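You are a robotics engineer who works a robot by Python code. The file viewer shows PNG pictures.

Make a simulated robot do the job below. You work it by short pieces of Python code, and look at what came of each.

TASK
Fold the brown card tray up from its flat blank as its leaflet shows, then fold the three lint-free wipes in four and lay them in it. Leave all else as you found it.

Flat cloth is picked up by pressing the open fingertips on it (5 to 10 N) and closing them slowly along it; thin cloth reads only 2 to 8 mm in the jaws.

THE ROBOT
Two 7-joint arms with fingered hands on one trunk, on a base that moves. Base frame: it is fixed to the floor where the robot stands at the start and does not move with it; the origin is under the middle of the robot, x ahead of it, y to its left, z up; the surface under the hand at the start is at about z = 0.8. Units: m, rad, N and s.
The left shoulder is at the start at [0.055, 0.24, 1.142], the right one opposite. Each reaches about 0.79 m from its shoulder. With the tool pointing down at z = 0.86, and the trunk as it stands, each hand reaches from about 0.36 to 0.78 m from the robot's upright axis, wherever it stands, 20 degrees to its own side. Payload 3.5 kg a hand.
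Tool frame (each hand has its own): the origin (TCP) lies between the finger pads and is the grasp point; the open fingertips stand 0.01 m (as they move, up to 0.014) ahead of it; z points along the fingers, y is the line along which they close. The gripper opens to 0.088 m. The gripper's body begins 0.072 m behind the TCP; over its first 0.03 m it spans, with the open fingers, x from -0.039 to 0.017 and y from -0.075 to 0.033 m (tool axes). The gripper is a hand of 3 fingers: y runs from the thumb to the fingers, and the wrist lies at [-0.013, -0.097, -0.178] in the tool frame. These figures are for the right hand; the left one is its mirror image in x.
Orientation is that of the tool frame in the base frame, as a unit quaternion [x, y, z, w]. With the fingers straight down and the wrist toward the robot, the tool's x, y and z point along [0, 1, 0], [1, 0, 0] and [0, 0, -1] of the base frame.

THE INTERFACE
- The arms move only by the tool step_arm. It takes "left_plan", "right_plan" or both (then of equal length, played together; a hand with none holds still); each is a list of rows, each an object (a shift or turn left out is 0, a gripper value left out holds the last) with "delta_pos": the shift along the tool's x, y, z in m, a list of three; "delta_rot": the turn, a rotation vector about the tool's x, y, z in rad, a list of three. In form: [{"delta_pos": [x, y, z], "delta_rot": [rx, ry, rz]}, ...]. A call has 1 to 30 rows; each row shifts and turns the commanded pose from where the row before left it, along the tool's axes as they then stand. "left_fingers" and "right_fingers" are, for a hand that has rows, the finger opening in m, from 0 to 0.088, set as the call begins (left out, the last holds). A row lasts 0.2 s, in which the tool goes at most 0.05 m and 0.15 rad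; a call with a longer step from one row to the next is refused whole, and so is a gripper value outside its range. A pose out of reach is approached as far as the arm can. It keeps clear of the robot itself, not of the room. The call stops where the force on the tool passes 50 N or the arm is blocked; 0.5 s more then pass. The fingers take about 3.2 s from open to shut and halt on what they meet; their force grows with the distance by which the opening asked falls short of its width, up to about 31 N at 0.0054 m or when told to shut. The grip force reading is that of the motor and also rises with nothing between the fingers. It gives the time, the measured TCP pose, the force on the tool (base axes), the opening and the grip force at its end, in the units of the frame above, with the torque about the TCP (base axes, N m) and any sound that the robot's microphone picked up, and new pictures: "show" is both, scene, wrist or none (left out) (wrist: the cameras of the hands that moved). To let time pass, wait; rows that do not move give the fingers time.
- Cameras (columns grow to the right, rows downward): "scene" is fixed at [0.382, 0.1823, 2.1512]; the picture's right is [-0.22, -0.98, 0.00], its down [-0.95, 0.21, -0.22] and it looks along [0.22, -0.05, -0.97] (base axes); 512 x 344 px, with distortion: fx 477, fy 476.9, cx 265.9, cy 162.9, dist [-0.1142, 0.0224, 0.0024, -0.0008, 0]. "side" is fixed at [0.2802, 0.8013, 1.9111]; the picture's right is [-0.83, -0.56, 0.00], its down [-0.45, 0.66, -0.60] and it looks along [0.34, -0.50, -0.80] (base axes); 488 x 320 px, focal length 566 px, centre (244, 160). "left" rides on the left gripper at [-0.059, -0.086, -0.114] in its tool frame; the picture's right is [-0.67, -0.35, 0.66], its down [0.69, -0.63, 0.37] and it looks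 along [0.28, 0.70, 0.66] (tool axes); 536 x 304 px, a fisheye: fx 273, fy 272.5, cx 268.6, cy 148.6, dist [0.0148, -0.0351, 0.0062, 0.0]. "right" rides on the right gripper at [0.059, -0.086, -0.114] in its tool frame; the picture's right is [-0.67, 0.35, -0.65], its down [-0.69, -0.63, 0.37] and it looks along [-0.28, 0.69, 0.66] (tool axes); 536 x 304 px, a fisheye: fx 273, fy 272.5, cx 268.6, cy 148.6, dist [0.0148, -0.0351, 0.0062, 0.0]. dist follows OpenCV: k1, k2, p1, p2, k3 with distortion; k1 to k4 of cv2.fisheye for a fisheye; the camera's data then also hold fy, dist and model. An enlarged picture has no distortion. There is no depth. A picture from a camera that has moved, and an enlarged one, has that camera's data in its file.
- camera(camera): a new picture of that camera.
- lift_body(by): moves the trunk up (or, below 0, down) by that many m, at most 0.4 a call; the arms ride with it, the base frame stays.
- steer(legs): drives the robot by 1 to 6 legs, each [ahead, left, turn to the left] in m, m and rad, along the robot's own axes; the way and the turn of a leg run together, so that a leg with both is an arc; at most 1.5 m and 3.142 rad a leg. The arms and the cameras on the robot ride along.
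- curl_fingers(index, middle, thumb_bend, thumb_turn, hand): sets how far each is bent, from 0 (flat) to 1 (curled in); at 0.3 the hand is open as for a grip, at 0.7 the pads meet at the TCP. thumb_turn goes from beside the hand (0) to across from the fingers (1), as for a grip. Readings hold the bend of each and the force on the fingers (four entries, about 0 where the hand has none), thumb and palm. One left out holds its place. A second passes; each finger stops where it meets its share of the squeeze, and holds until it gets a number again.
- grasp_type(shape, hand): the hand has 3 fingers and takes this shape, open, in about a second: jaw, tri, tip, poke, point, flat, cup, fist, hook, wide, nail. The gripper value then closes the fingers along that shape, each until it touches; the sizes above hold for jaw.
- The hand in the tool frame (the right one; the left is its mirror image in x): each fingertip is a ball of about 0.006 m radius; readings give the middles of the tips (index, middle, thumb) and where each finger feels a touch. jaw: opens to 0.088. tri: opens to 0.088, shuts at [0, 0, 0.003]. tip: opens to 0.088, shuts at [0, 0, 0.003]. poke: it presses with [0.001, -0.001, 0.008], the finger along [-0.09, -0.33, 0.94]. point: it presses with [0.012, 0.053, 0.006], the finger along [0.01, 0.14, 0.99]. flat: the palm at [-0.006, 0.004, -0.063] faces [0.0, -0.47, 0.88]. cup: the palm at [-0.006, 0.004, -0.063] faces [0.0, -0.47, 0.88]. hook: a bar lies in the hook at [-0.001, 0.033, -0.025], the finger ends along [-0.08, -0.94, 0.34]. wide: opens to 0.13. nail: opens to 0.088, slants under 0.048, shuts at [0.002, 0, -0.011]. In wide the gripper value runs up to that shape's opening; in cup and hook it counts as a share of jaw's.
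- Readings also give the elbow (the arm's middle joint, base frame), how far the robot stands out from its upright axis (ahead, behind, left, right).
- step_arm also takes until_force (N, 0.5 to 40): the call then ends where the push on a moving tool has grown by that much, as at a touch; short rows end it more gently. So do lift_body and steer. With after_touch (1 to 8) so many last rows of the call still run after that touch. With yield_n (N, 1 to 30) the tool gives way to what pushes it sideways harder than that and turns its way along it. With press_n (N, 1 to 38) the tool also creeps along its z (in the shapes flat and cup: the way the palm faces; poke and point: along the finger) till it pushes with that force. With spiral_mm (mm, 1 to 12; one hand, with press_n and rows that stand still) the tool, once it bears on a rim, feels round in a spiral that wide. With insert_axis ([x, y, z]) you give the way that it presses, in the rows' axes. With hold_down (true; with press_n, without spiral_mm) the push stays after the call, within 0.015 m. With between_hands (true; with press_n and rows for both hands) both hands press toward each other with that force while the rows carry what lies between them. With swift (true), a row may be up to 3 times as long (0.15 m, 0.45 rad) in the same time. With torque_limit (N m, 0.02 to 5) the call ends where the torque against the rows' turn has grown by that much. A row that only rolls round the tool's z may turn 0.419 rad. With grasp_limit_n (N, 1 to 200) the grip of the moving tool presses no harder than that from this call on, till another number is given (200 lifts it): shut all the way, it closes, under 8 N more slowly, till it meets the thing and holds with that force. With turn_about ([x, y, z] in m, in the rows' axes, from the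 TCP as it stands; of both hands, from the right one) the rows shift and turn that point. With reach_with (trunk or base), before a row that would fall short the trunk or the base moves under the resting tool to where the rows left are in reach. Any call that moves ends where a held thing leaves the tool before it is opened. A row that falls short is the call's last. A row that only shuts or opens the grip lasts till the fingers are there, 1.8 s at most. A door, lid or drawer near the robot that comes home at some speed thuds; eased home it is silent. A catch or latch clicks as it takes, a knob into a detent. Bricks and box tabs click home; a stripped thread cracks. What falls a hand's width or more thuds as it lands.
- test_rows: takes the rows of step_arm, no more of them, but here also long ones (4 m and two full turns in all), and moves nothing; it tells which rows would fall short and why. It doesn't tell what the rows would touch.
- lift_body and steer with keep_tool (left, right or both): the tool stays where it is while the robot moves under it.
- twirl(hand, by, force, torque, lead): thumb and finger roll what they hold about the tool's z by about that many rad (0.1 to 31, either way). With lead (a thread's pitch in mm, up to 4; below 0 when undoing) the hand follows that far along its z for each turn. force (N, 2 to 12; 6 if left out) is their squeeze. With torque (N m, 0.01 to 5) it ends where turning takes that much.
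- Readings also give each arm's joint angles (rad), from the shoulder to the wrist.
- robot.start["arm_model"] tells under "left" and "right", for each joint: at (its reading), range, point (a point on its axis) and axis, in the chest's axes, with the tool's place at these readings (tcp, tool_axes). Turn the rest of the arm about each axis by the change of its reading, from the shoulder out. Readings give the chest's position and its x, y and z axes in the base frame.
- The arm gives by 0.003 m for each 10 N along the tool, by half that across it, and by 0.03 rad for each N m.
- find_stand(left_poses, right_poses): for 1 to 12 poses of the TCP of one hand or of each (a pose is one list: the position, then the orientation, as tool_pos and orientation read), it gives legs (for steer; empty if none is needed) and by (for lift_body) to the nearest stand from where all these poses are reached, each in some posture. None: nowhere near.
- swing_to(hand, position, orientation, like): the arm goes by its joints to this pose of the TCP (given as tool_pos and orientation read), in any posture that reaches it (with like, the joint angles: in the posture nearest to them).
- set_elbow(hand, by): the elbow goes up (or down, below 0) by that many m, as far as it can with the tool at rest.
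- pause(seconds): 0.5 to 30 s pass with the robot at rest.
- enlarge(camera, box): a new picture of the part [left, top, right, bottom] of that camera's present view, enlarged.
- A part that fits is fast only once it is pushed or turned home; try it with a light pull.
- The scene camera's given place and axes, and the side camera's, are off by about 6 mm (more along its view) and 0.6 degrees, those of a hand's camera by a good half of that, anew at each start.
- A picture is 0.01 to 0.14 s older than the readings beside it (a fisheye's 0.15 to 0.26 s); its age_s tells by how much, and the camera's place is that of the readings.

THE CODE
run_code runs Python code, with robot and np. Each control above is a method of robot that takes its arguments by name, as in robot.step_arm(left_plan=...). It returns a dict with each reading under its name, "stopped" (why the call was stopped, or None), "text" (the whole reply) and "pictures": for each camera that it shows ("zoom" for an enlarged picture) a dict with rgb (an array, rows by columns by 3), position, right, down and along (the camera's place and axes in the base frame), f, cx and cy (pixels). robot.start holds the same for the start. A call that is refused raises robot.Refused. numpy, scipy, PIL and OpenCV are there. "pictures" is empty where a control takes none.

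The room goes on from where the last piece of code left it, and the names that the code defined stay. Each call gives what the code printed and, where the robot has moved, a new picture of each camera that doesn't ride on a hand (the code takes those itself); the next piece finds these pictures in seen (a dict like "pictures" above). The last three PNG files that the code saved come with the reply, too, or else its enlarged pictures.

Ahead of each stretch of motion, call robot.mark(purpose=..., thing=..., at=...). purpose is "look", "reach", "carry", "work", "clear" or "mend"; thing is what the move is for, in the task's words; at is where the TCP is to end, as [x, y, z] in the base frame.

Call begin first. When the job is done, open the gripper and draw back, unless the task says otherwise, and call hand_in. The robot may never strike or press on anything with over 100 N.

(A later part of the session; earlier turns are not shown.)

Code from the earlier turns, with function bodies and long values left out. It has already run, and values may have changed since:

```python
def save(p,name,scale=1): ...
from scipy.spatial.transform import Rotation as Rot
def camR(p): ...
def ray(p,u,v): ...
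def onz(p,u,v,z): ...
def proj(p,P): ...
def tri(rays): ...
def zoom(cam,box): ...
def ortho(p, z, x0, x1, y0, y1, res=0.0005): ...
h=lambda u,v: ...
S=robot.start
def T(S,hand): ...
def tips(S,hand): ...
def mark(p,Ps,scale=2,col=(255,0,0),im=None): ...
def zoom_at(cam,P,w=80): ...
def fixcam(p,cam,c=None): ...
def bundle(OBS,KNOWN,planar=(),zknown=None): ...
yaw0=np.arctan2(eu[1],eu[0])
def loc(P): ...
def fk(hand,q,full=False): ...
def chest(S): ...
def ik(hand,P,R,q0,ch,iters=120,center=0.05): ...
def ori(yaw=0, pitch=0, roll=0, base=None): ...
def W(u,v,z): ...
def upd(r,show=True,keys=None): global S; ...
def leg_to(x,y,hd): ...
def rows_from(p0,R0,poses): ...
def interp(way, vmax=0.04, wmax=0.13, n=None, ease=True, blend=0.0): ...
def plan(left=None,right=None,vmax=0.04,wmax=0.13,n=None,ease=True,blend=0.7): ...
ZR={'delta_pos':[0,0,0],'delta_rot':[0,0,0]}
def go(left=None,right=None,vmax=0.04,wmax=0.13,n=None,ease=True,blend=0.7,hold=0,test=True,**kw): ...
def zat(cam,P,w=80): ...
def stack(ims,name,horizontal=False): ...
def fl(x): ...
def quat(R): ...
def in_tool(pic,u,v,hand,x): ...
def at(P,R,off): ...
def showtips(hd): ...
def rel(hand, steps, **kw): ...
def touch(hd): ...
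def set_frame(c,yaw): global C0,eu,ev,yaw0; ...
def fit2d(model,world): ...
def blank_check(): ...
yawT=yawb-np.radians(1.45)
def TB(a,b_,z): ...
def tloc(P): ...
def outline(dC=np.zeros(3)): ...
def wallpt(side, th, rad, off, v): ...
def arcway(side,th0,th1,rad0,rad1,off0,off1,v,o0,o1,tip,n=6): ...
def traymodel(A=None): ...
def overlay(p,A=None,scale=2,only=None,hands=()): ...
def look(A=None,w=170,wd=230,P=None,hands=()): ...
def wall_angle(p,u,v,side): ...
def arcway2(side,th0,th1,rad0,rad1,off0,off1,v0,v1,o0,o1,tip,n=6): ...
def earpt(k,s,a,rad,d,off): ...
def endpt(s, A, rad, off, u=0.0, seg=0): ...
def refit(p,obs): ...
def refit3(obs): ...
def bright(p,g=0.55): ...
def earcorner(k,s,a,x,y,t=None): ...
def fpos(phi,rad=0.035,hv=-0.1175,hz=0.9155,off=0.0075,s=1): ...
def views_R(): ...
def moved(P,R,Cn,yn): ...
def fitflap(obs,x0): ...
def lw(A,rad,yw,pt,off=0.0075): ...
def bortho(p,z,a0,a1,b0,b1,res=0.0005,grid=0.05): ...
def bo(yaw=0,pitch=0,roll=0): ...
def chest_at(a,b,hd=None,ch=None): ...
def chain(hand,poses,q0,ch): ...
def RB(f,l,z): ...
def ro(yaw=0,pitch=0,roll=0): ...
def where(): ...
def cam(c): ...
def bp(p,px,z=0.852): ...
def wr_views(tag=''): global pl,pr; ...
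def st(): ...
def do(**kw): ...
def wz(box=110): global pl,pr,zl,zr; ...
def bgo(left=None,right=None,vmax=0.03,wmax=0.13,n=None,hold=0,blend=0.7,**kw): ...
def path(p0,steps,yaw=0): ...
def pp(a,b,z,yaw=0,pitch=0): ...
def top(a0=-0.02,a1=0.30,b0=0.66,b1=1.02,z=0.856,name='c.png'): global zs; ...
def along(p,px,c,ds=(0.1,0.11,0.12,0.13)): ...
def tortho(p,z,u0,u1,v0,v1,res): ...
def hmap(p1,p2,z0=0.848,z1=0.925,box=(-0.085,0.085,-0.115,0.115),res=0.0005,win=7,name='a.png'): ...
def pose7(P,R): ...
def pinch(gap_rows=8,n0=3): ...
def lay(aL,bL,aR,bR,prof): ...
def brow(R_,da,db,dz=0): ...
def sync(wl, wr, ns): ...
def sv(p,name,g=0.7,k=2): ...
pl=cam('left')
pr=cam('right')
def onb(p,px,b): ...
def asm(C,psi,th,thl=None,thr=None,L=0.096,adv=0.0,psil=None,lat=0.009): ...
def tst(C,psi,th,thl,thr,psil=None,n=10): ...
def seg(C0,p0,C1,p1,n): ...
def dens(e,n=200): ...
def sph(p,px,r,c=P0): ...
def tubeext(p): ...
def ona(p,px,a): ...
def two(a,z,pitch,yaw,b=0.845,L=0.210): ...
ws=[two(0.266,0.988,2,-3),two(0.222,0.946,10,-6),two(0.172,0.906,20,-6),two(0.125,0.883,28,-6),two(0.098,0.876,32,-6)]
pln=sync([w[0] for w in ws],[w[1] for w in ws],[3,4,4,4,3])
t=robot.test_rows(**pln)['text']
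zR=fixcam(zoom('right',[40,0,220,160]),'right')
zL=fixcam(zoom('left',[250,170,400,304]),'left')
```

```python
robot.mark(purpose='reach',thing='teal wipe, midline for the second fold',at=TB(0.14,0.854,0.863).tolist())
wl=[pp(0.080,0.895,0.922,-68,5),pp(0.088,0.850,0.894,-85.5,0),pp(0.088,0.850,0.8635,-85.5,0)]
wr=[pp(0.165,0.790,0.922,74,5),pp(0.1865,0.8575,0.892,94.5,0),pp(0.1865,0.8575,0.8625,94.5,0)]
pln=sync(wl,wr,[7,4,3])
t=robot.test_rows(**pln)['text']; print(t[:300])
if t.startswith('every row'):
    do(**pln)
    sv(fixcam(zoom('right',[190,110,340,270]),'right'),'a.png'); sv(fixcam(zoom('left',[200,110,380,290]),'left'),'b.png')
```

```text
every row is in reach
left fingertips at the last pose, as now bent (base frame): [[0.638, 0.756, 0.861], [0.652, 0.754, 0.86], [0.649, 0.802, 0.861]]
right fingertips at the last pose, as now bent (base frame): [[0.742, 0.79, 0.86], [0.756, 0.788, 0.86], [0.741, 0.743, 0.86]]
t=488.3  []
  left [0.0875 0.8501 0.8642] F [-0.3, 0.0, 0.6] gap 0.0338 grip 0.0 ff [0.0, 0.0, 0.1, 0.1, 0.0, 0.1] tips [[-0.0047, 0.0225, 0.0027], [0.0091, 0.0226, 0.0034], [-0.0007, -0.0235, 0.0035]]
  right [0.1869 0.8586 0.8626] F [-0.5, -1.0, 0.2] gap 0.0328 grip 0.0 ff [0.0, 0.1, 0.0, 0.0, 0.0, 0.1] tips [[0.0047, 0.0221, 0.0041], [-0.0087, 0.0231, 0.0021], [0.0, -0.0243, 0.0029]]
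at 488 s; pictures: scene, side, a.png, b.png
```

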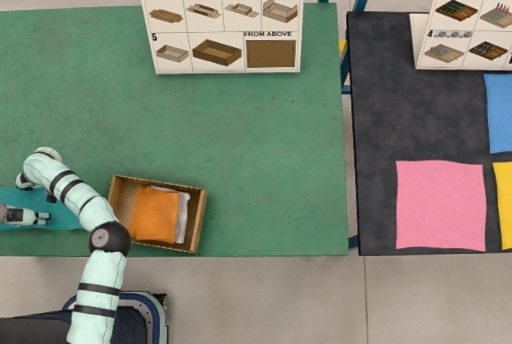

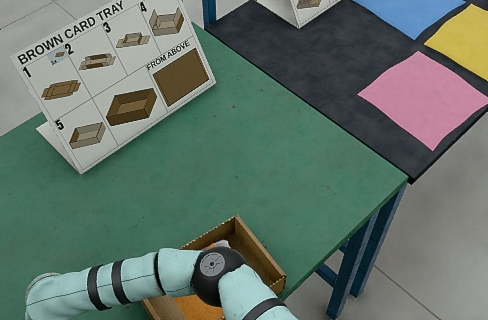

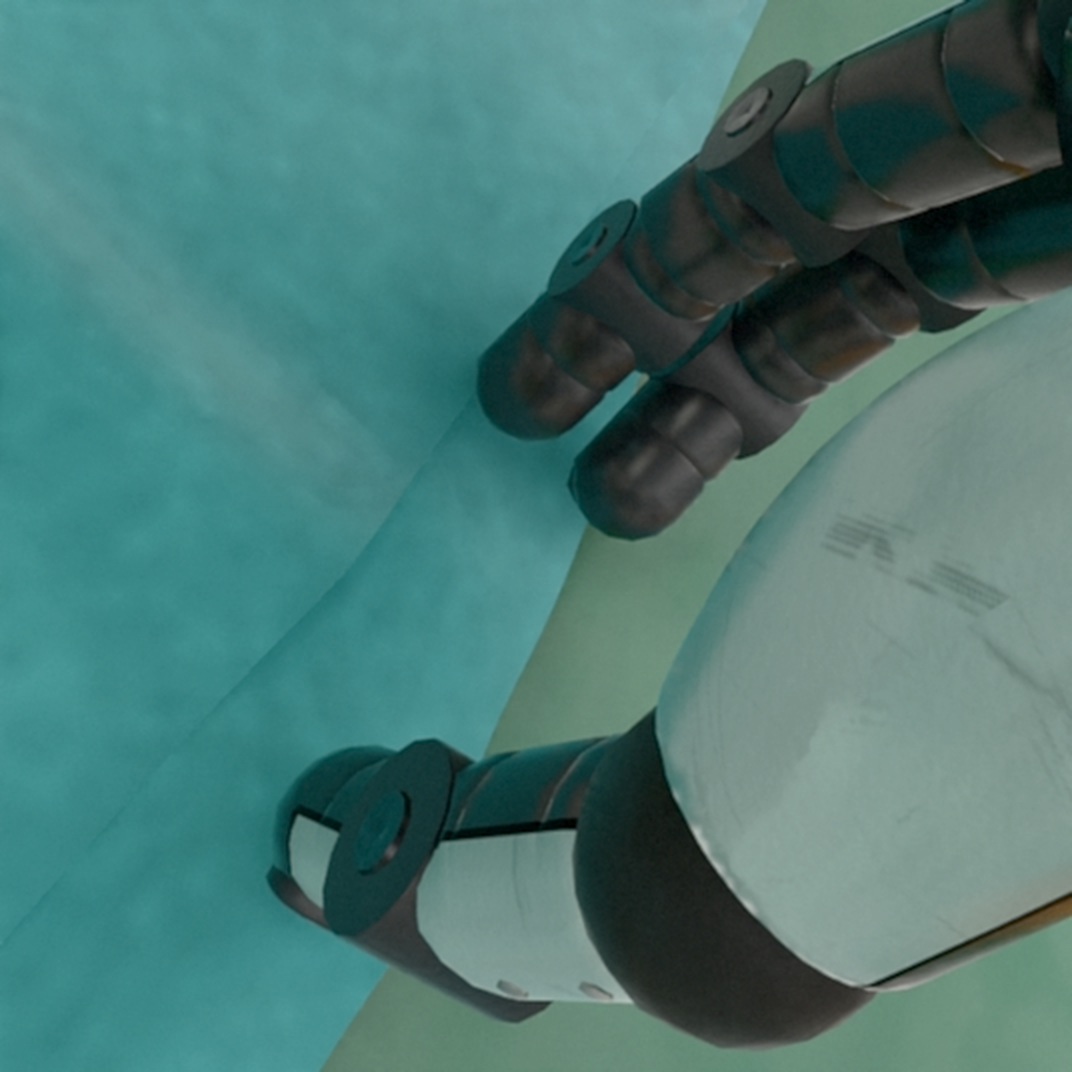

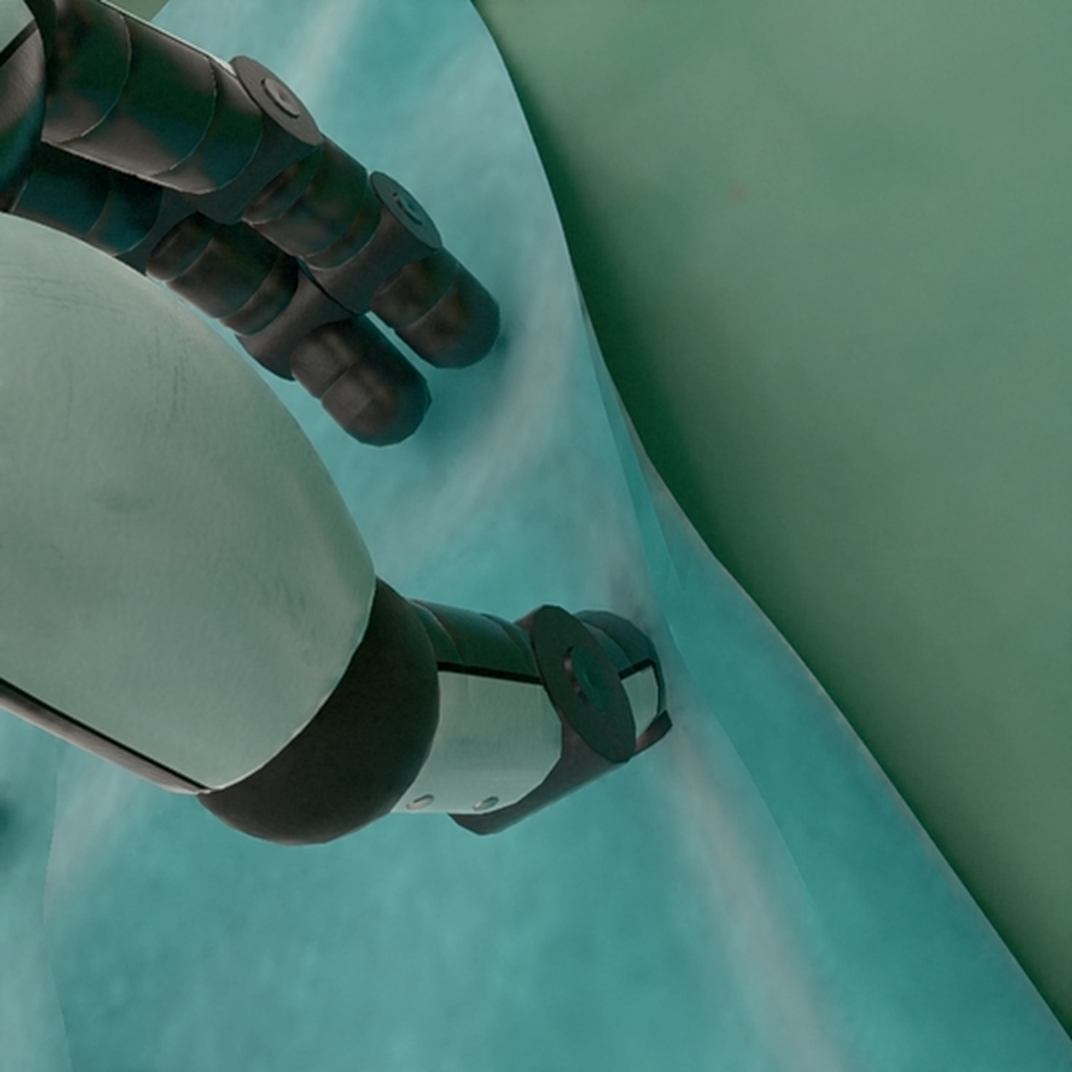

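```python
robot.mark(purpose='work',thing='teal wipe: pinch the midline for the second fold',at=TB(0.14,0.854,0.86).tolist())
pinch(7)
sv(fixcam(zoom('right',[130,70,350,290]),'right'),'a.png'); sv(fixcam(zoom('left',[160,100,380,304]),'left'),'b.png')
```

```text
t=489.4  []
  left [0.0872 0.8496 0.8609] F [0.1, 0.0, 3.2] gap 0.034 grip 0.1 ff [0.0, 0.1, 0.0, 0.0, 0.0, 0.0] tips [[-0.0047, 0.0225, 0.0027], [0.0087, 0.0226, 0.0029], [-0.0007, -0.0235, 0.0035]]
  right [0.1863 0.8585 0.8605] F [0.1, -0.9, 4.7] gap 0.0331 grip 0.1 ff [0.1, 0.1, 0.1, 0.1, 0.1, 0.0] tips [[0.0047, 0.0221, 0.0041], [-0.0087, 0.0231, 0.0021], [0.0, -0.0243, 0.0029]]
t=493.1  []
  left [0.0871 0.8496 0.8614] F [0.7, -0.8, 5.2] gap 0.0 grip 15.2 ff [0.0, 0.0, 0.0, 0.0, 0.1, 0.0] tips [[-0.003, 0.0011, 0.0033], [0.0079, 0.002, 0.0034], [0.001, -0.009, 0.0034]]
  right [0.1864 0.8584 0.8606] F [-0.8, 0.2, 6.8] gap 0.0 grip 15.0 ff [0.1, 0.1, 0.1, 0.1, 0.0, 0.0] tips [[0.0098, 0.0012, 0.0032], [-0.007, 0.0008, 0.0042], [0.0015, -0.0066, 0.0039]]
at 493 s; pictures: scene, side, a.png, b.png
```

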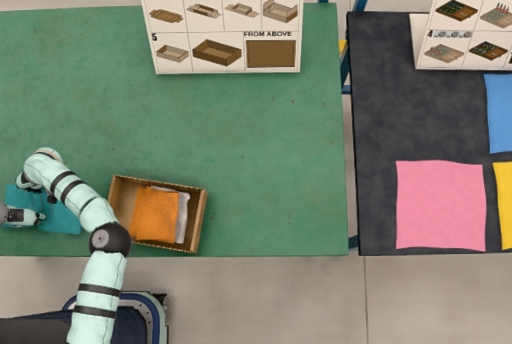

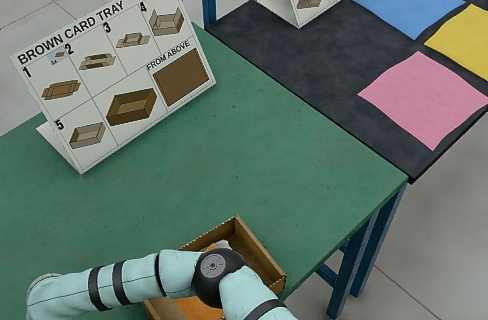

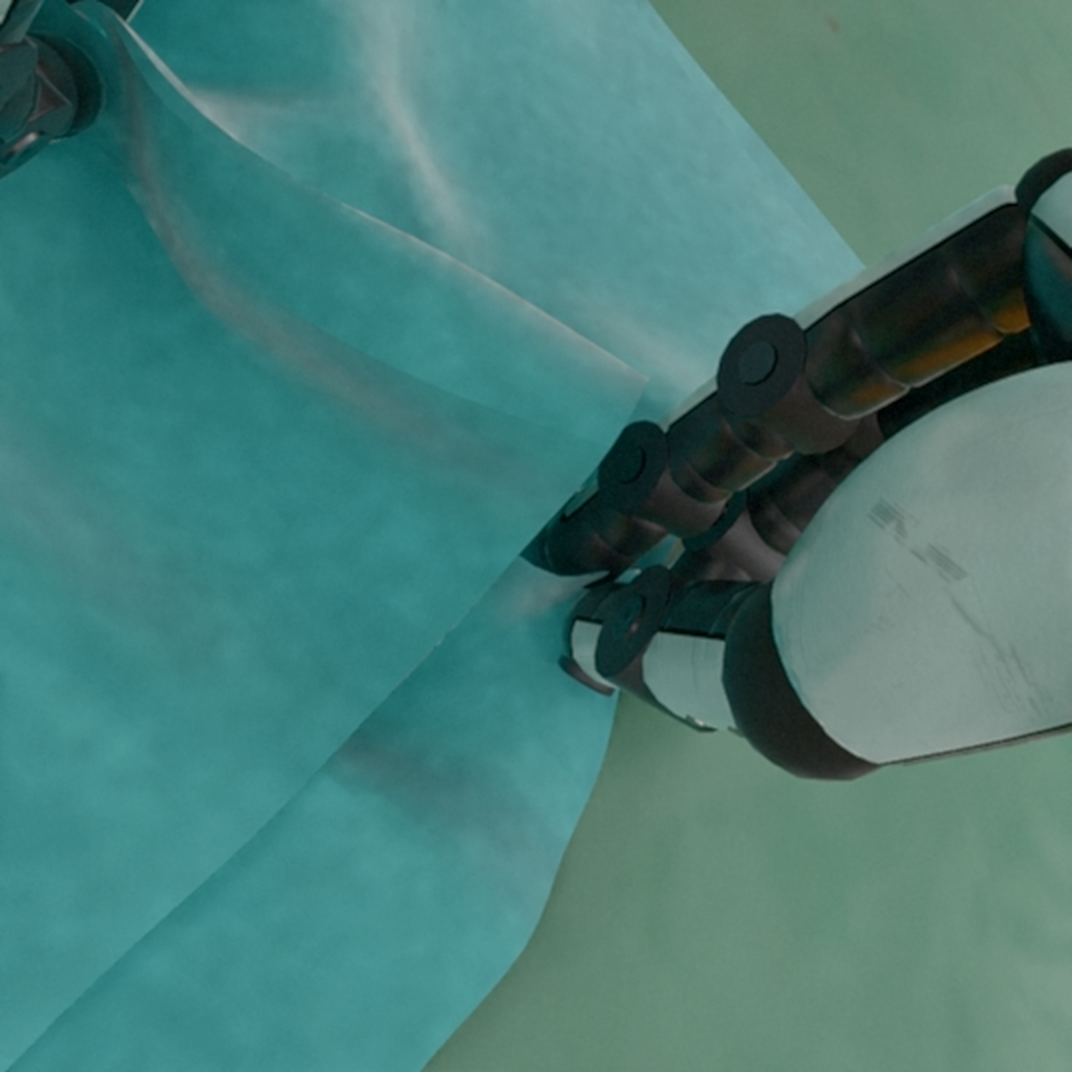

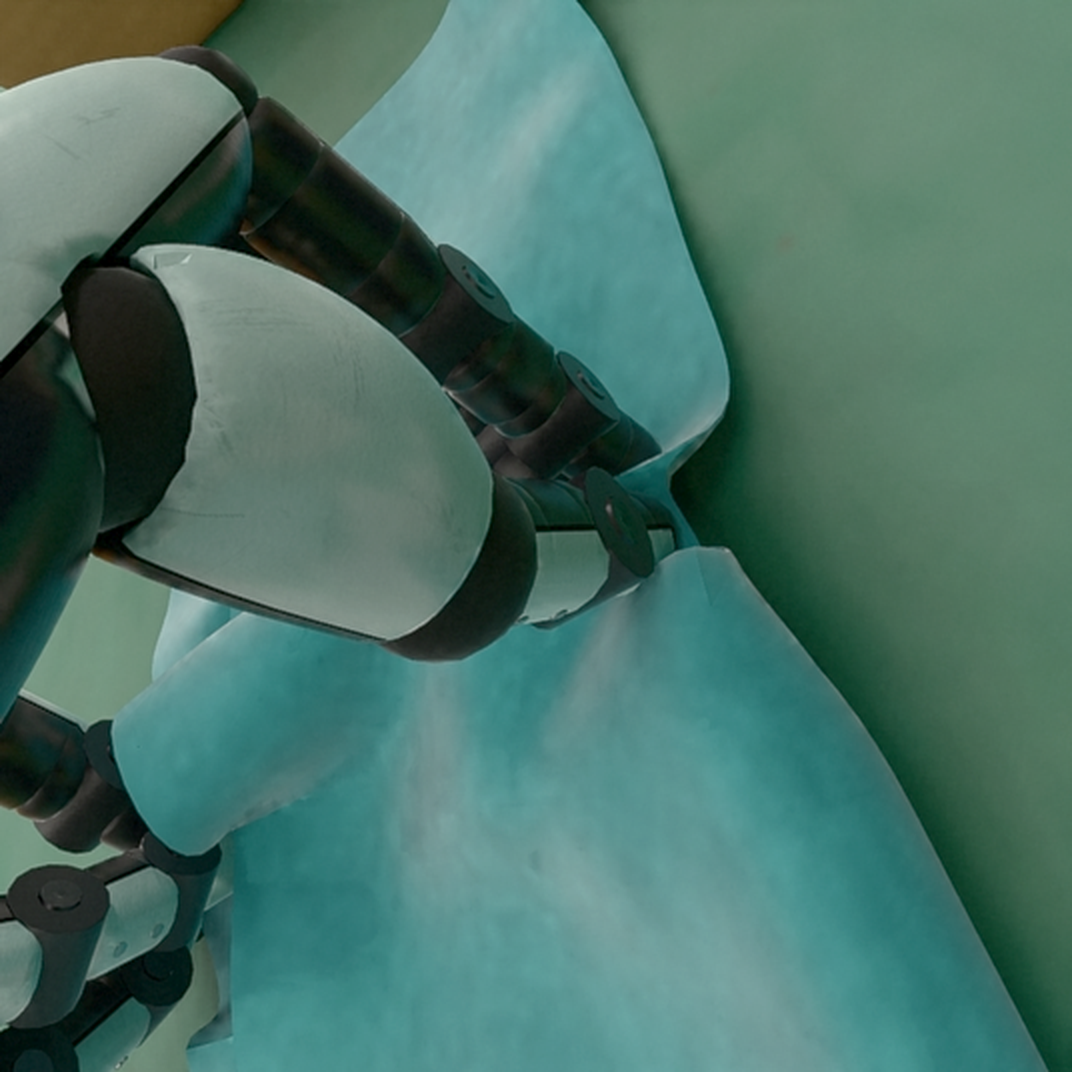

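```python
robot.mark(purpose='carry',thing='teal wipe, folded in four, to the tray',at=TB(0.137,0.854,1.01).tolist())
bgo(left=[pp(0.0875,0.8495,0.925,-85.5,0)],right=[pp(0.1865,0.8585,0.925,94.5,0)],n=6)
wr_views()
```

```text
t=494.7  []
  left [0.0881 0.8497 0.9232] F [-0.9, -0.4, -0.3] gap 0.0 grip 15.6 ff [0.0, 0.1, 0.0, 0.0, 0.0, 0.1] tips [[-0.003, 0.0011, 0.0033], [0.0079, 0.002, 0.0034], [0.001, -0.009, 0.0034]]
  right [0.1869 0.8583 0.9219] F [-0.4, -0.9, -2.0] gap 0.0 grip 15.2 ff [0.0, 0.0, 0.0, 0.1, 0.0, 0.0] tips [[0.0098, 0.0012, 0.0032], [-0.007, 0.0008, 0.0042], [0.0008, -0.0058, 0.0031]]
at 495 s; pictures: scene, side, a.png, b.png
```

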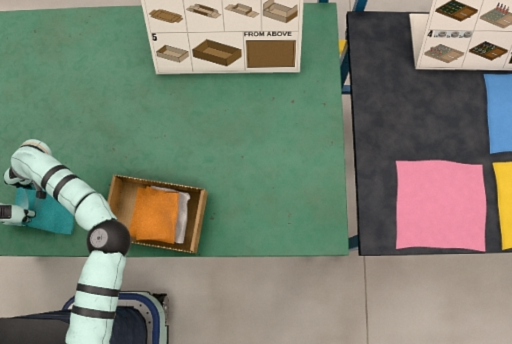

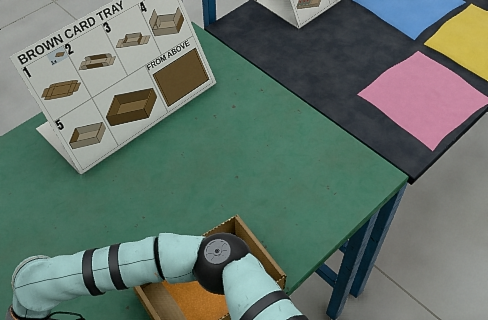

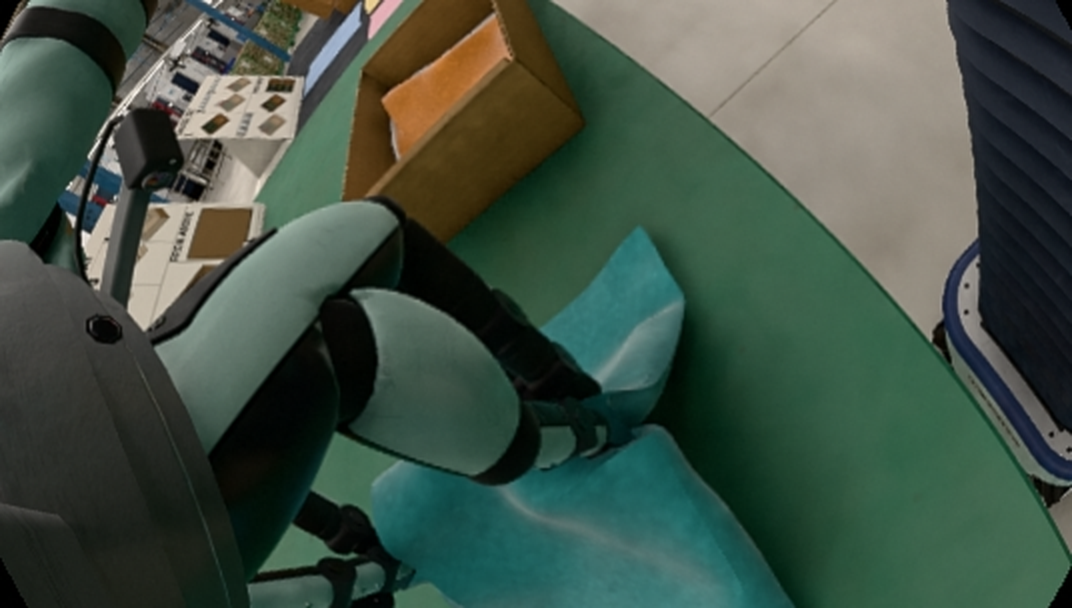

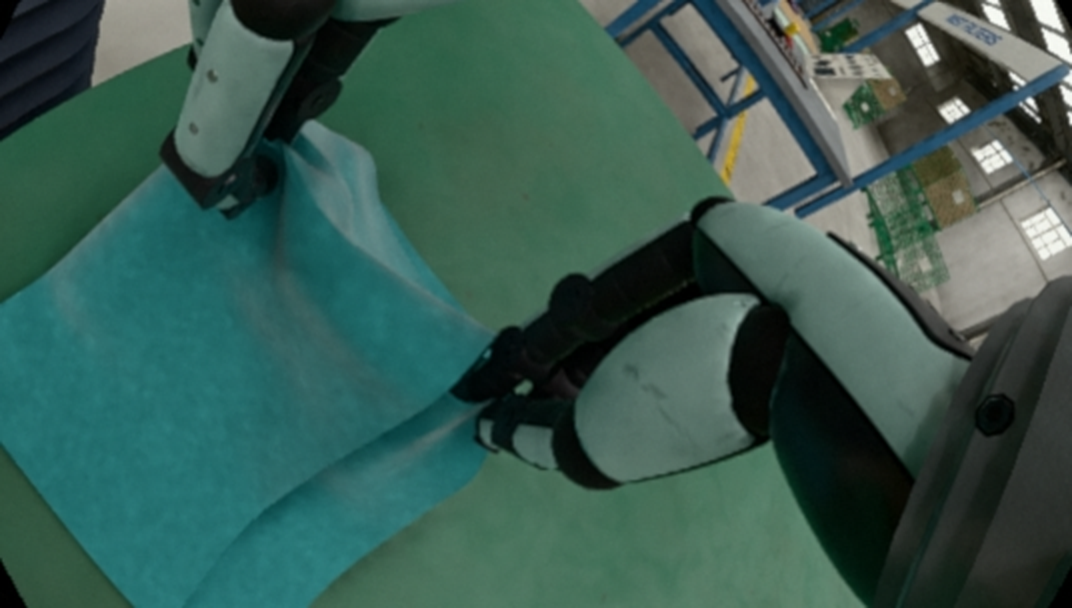

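```python
bgo(left=[pp(0.0875,0.8485,1.012,-85.5,0)],right=[pp(0.1865,0.8595,1.012,94.5,0)],n=7,hold=2)
sv(fixcam(zoom('left',[170,90,470,304]),'left'),'a.png'); sv(fixcam(zoom('right',[0,50,300,304]),'right'),'b.png'); sv(zat('scene',TB(0.13,0.85,0.94),110),'c.png')
```

```text
t=496.7  []
  left [0.0877 0.8486 1.012 ] F [-0.1, 0.0, -0.9] gap 0.0 grip 14.6 ff [0.1, 0.0, 0.0, 0.1, 0.1, 0.0] tips [[-0.0025, 0.002, 0.0027], [0.0079, 0.002, 0.0034], [0.001, -0.009, 0.0034]]
  right [0.1867 0.8598 1.0123] F [-0.2, -1.5, -2.3] gap 0.0 grip 14.7 ff [0.0, 0.0, 0.1, 0.1, 0.0, 0.0] tips [[0.0098, 0.0012, 0.0032], [-0.007, 0.0008, 0.0042], [0.0008, -0.0058, 0.0031]]
at 498 s; pictures: scene, side, a.png, b.png, c.png
```

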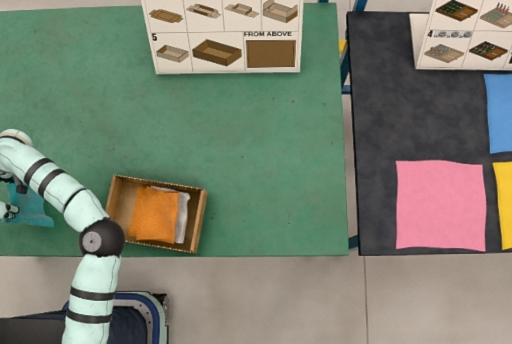

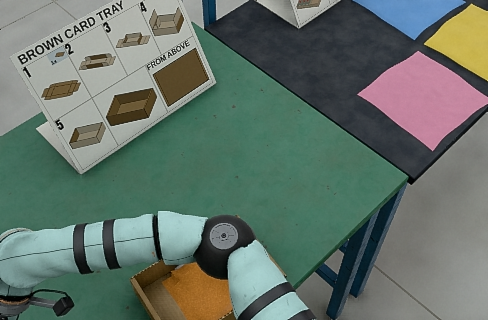

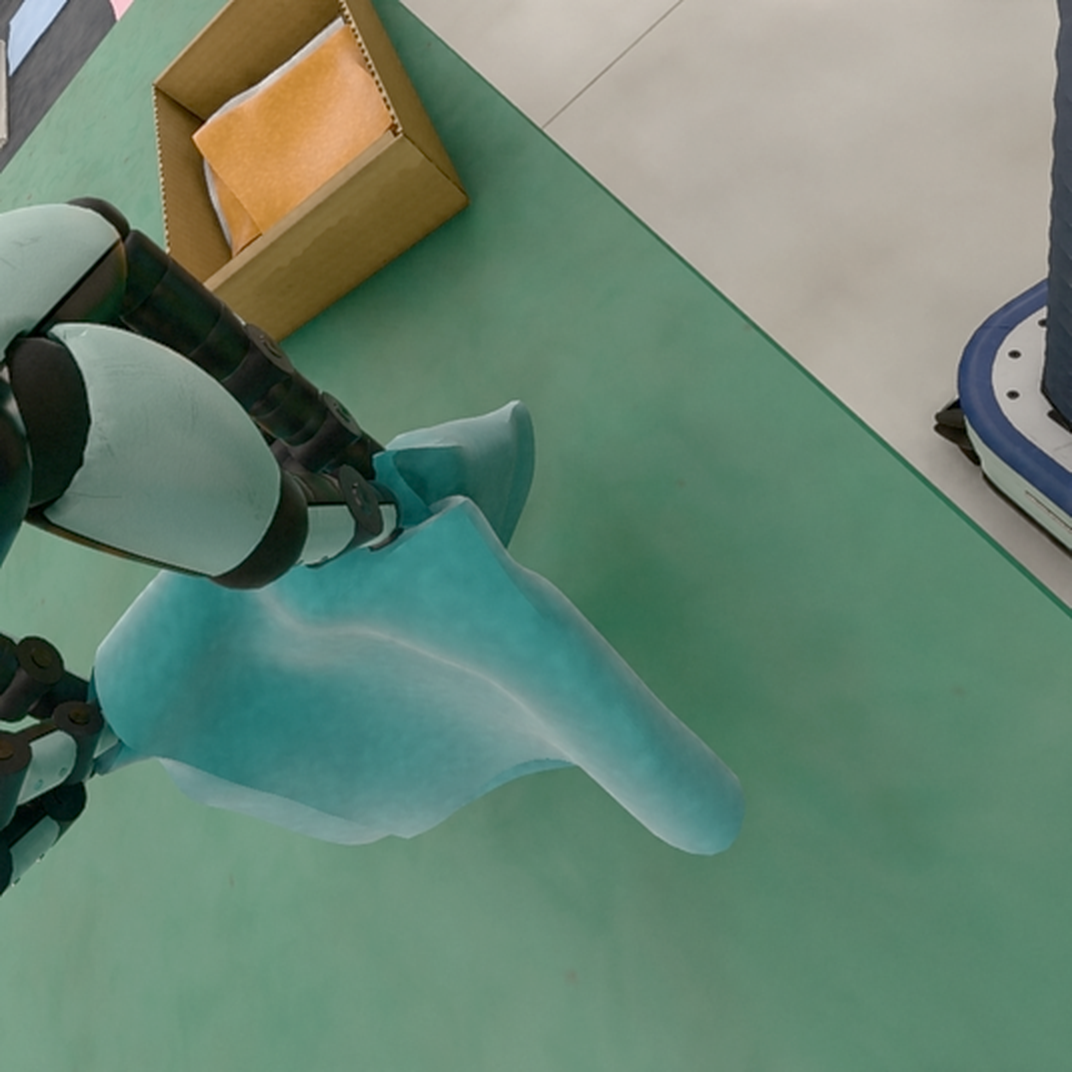

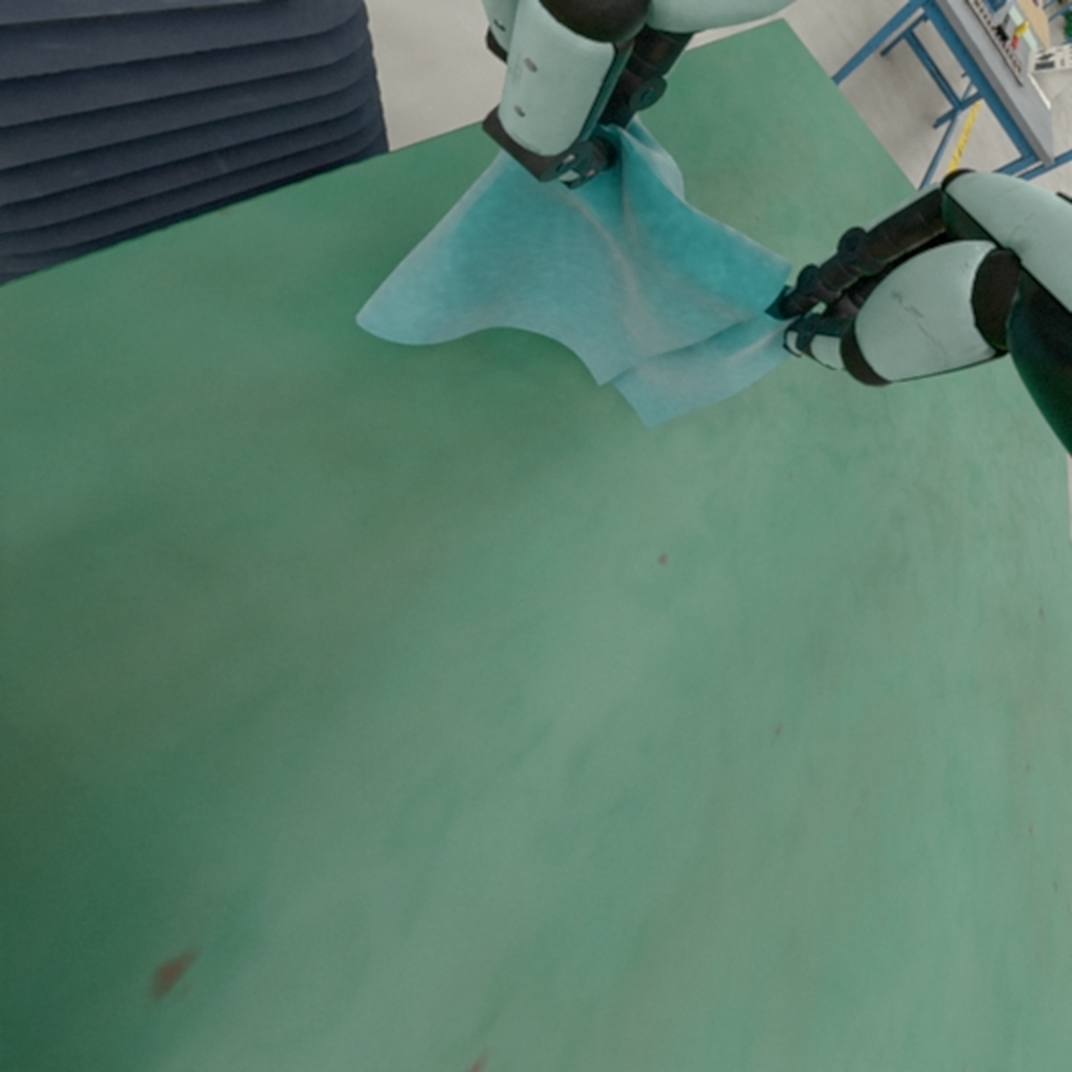

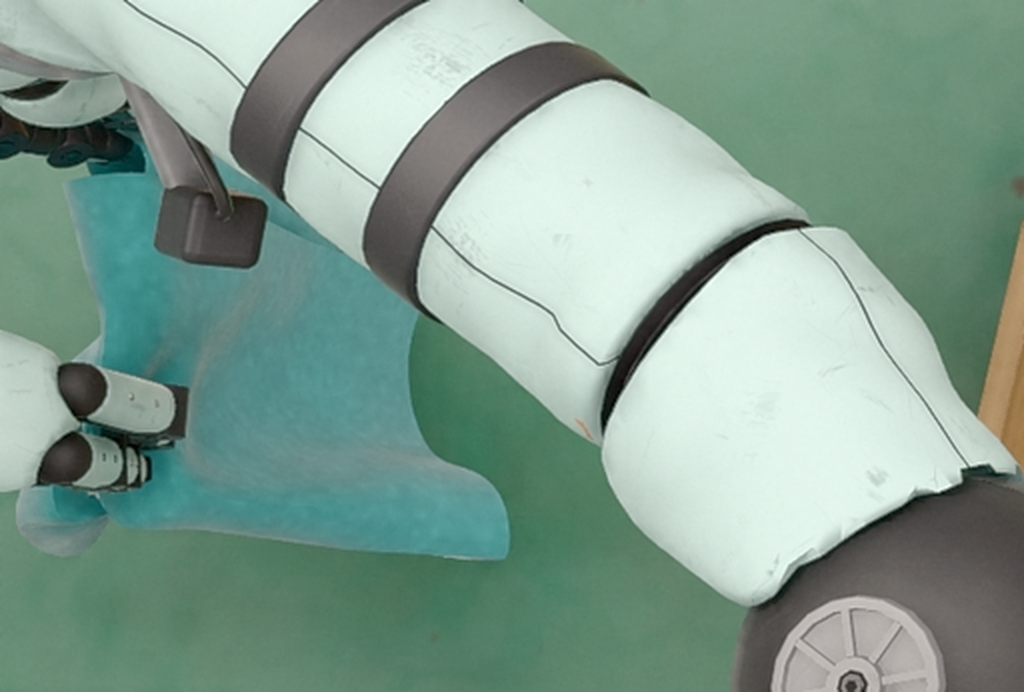

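```python
zl=fixcam(zoom('left',[170,90,470,304]),'left'); zr=fixcam(zoom('right',[0,50,300,304]),'right'); zc=zat('scene',TB(0.13,0.85,0.94),110)
print('R crease end',tloc(tri([ray(zr,*h(357,320)),ray(zc,*h(508,556))])[0]).round(3), tloc(tri([ray(zl,*h(520,402)),ray(zc,*h(508,556))])[0]).round(3))
print('L crease end',tloc(tri([ray(zl,*h(735,835)),ray(zc,*h(35,545))])[0]).round(3))
x0,y0,h0=S['robot x, y, heading']; Pl0,Rl0=T(S,'left'); Pr0,Rr0=T(S,'right')
mid=(Pl0+Pr0)/2; yaw_h=yawT+np.radians(4.5); dth=yaw0-yaw_h
tgt=W(-0.002,0.100,1.012); rel=Rot.from_euler('z',dth).apply(mid-np.array([x0,y0,mid[2]]))
bx,by=tgt[:2]-rel[:2]; print('turn',np.degrees(dth),'base ->',tloc([bx,by,0]).round(3)); leg=leg_to(bx,by,h0+dth); print(leg)
robot.mark(purpose='carry',thing='teal wipe, folded in four, to the tray',at=tgt.tolist())
r=upd(robot.steer(legs=[leg]),show=False); print(r.get('stopped'),r['text'][:200]); where()
print('L',loc(T(S,'left')[0]).round(4),'R',loc(T(S,'right')[0]).round(4))
wr_views()
```

```text
R crease end [0.073 0.79  0.895] [0.073 0.791 0.894]
L crease end [0.079 0.925 0.916]
turn -12.836496502927597 base -> [-0.365  0.718  0.   ]
[0.007079306780811671, -0.12757379137298702, -0.22403912839682447]
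None time: 500.0
left_tool_pos: [0.5825, 0.5617, 1.0121]
left_orientation: [0.984, -0.176, 0.0, -0.002]
left_contact_force: [0.4, -1.1, -0.8]
left_ft_torque: [0.2, -0.05, -0.09]
left_finger_gap: 0.0
left_f
robot [-0.363  0.716  0.   ] -12.6 L [0.0711 0.6242 1.0121] R [0.1702 0.6135 1.0124]
L [-0.0516  0.1005  1.0121] R [0.0479 0.1042 1.0124]
at 500 s; pictures: scene, side, a.png, b.png
```

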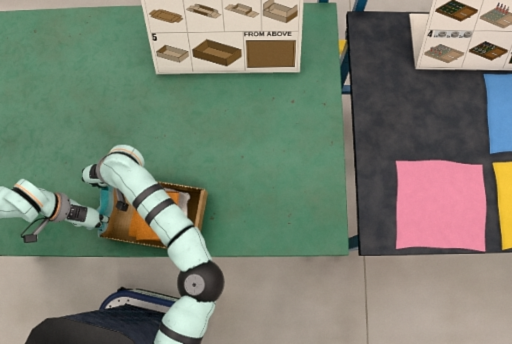

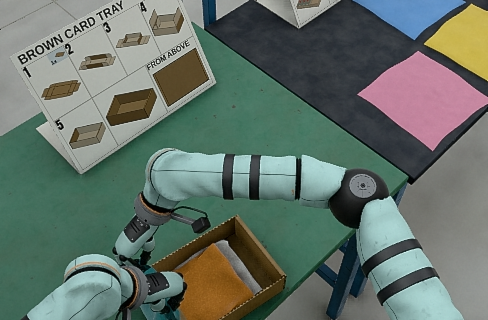

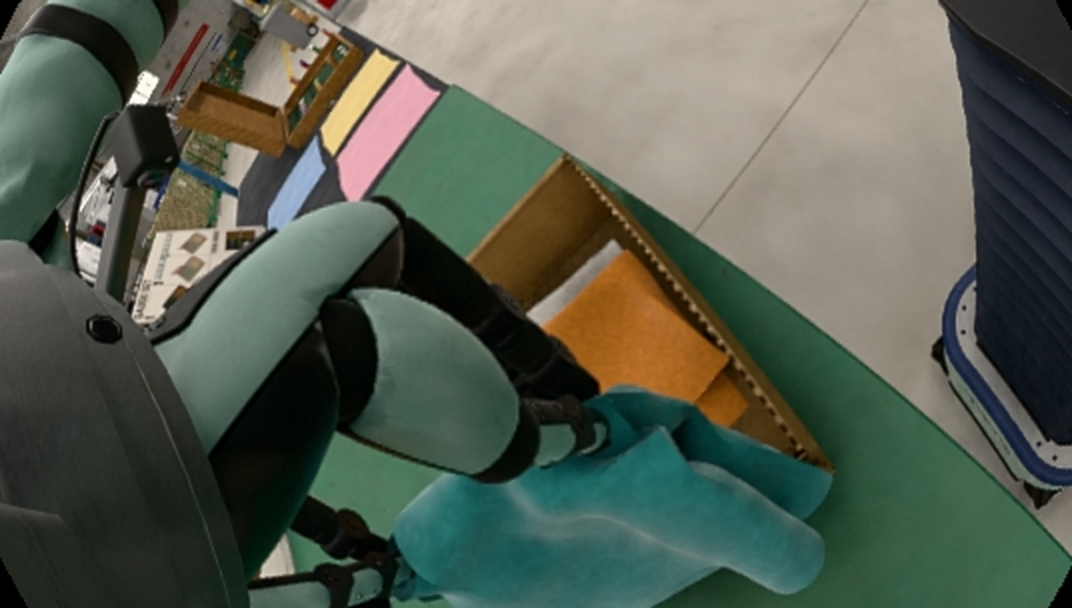

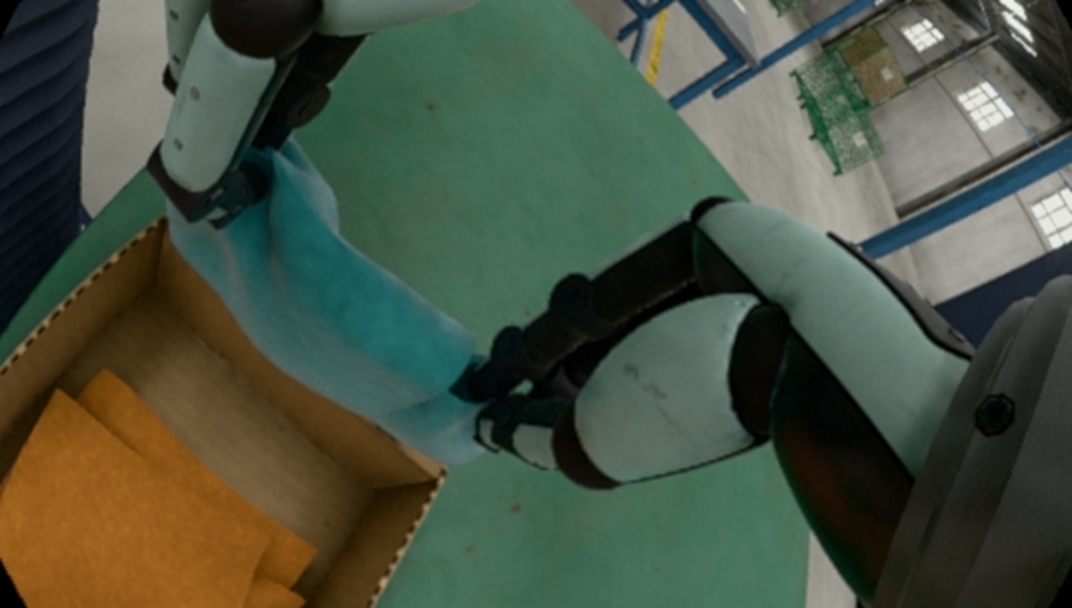

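```python
path=[(0.057,0.990),(0.026,0.964),(-0.003,0.940),(-0.024,0.923)]
wl=[(W(-0.051,v-0.002,z-0.004*min(1,i/2)),ori(-90)) for i,(v,z) in enumerate(path)]
wr=[(W(0.048,v+0.002,z),ori(90)) for v,z in path]
pln=sync(wl,wr,[4,4,4,4])
t=robot.test_rows(**pln)['text']; print(t[:300])
if t.startswith('every row'):
    robot.mark(purpose='carry',thing='teal wipe, folded in four, into the tray',at=W(0,-0.03,0.91).tolist())
    do(**pln)
    sv(fixcam(zoom('left',[170,60,500,304]),'left'),'a.png'); sv(fixcam(zoom('right',[40,0,400,304]),'right'),'b.png'); sv(zat('scene',W(0,0.02,0.89),130),'c.png')
```

```text
every row is in reach
left fingertips at the last pose, as now bent (base frame): [[0.536, 0.441, 0.916], [0.546, 0.438, 0.916], [0.543, 0.45, 0.916]]
right fingertips at the last pose, as now bent (base frame): [[0.624, 0.417, 0.92], [0.64, 0.411, 0.919], [0.63, 0.407, 0.92]]
t=504.5  []
  left [0.0538 0.4994 0.9193] F [0.5, 0.7, 0.7] gap 0.0 grip 15.3 ff [0.0, 0.0, 0.0, 0.1, 0.0, 0.1] tips [[-0.0039, 0.0028, 0.0034], [0.0079, 0.002, 0.0034], [0.001, -0.0082, 0.0032]]
  right [0.1522 0.4889 0.9228] F [-0.6, -1.3, -0.5] gap 0.0 grip 14.9 ff [0.0, 0.1, 0.0, 0.1, 0.0, 0.0] tips [[0.0098, 0.0012, 0.0032], [-0.007, 0.0008, 0.0042], [0.0008, -0.0058, 0.0031]]
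at 505 s; pictures: scene, side, a.png, b.png, c.png
```

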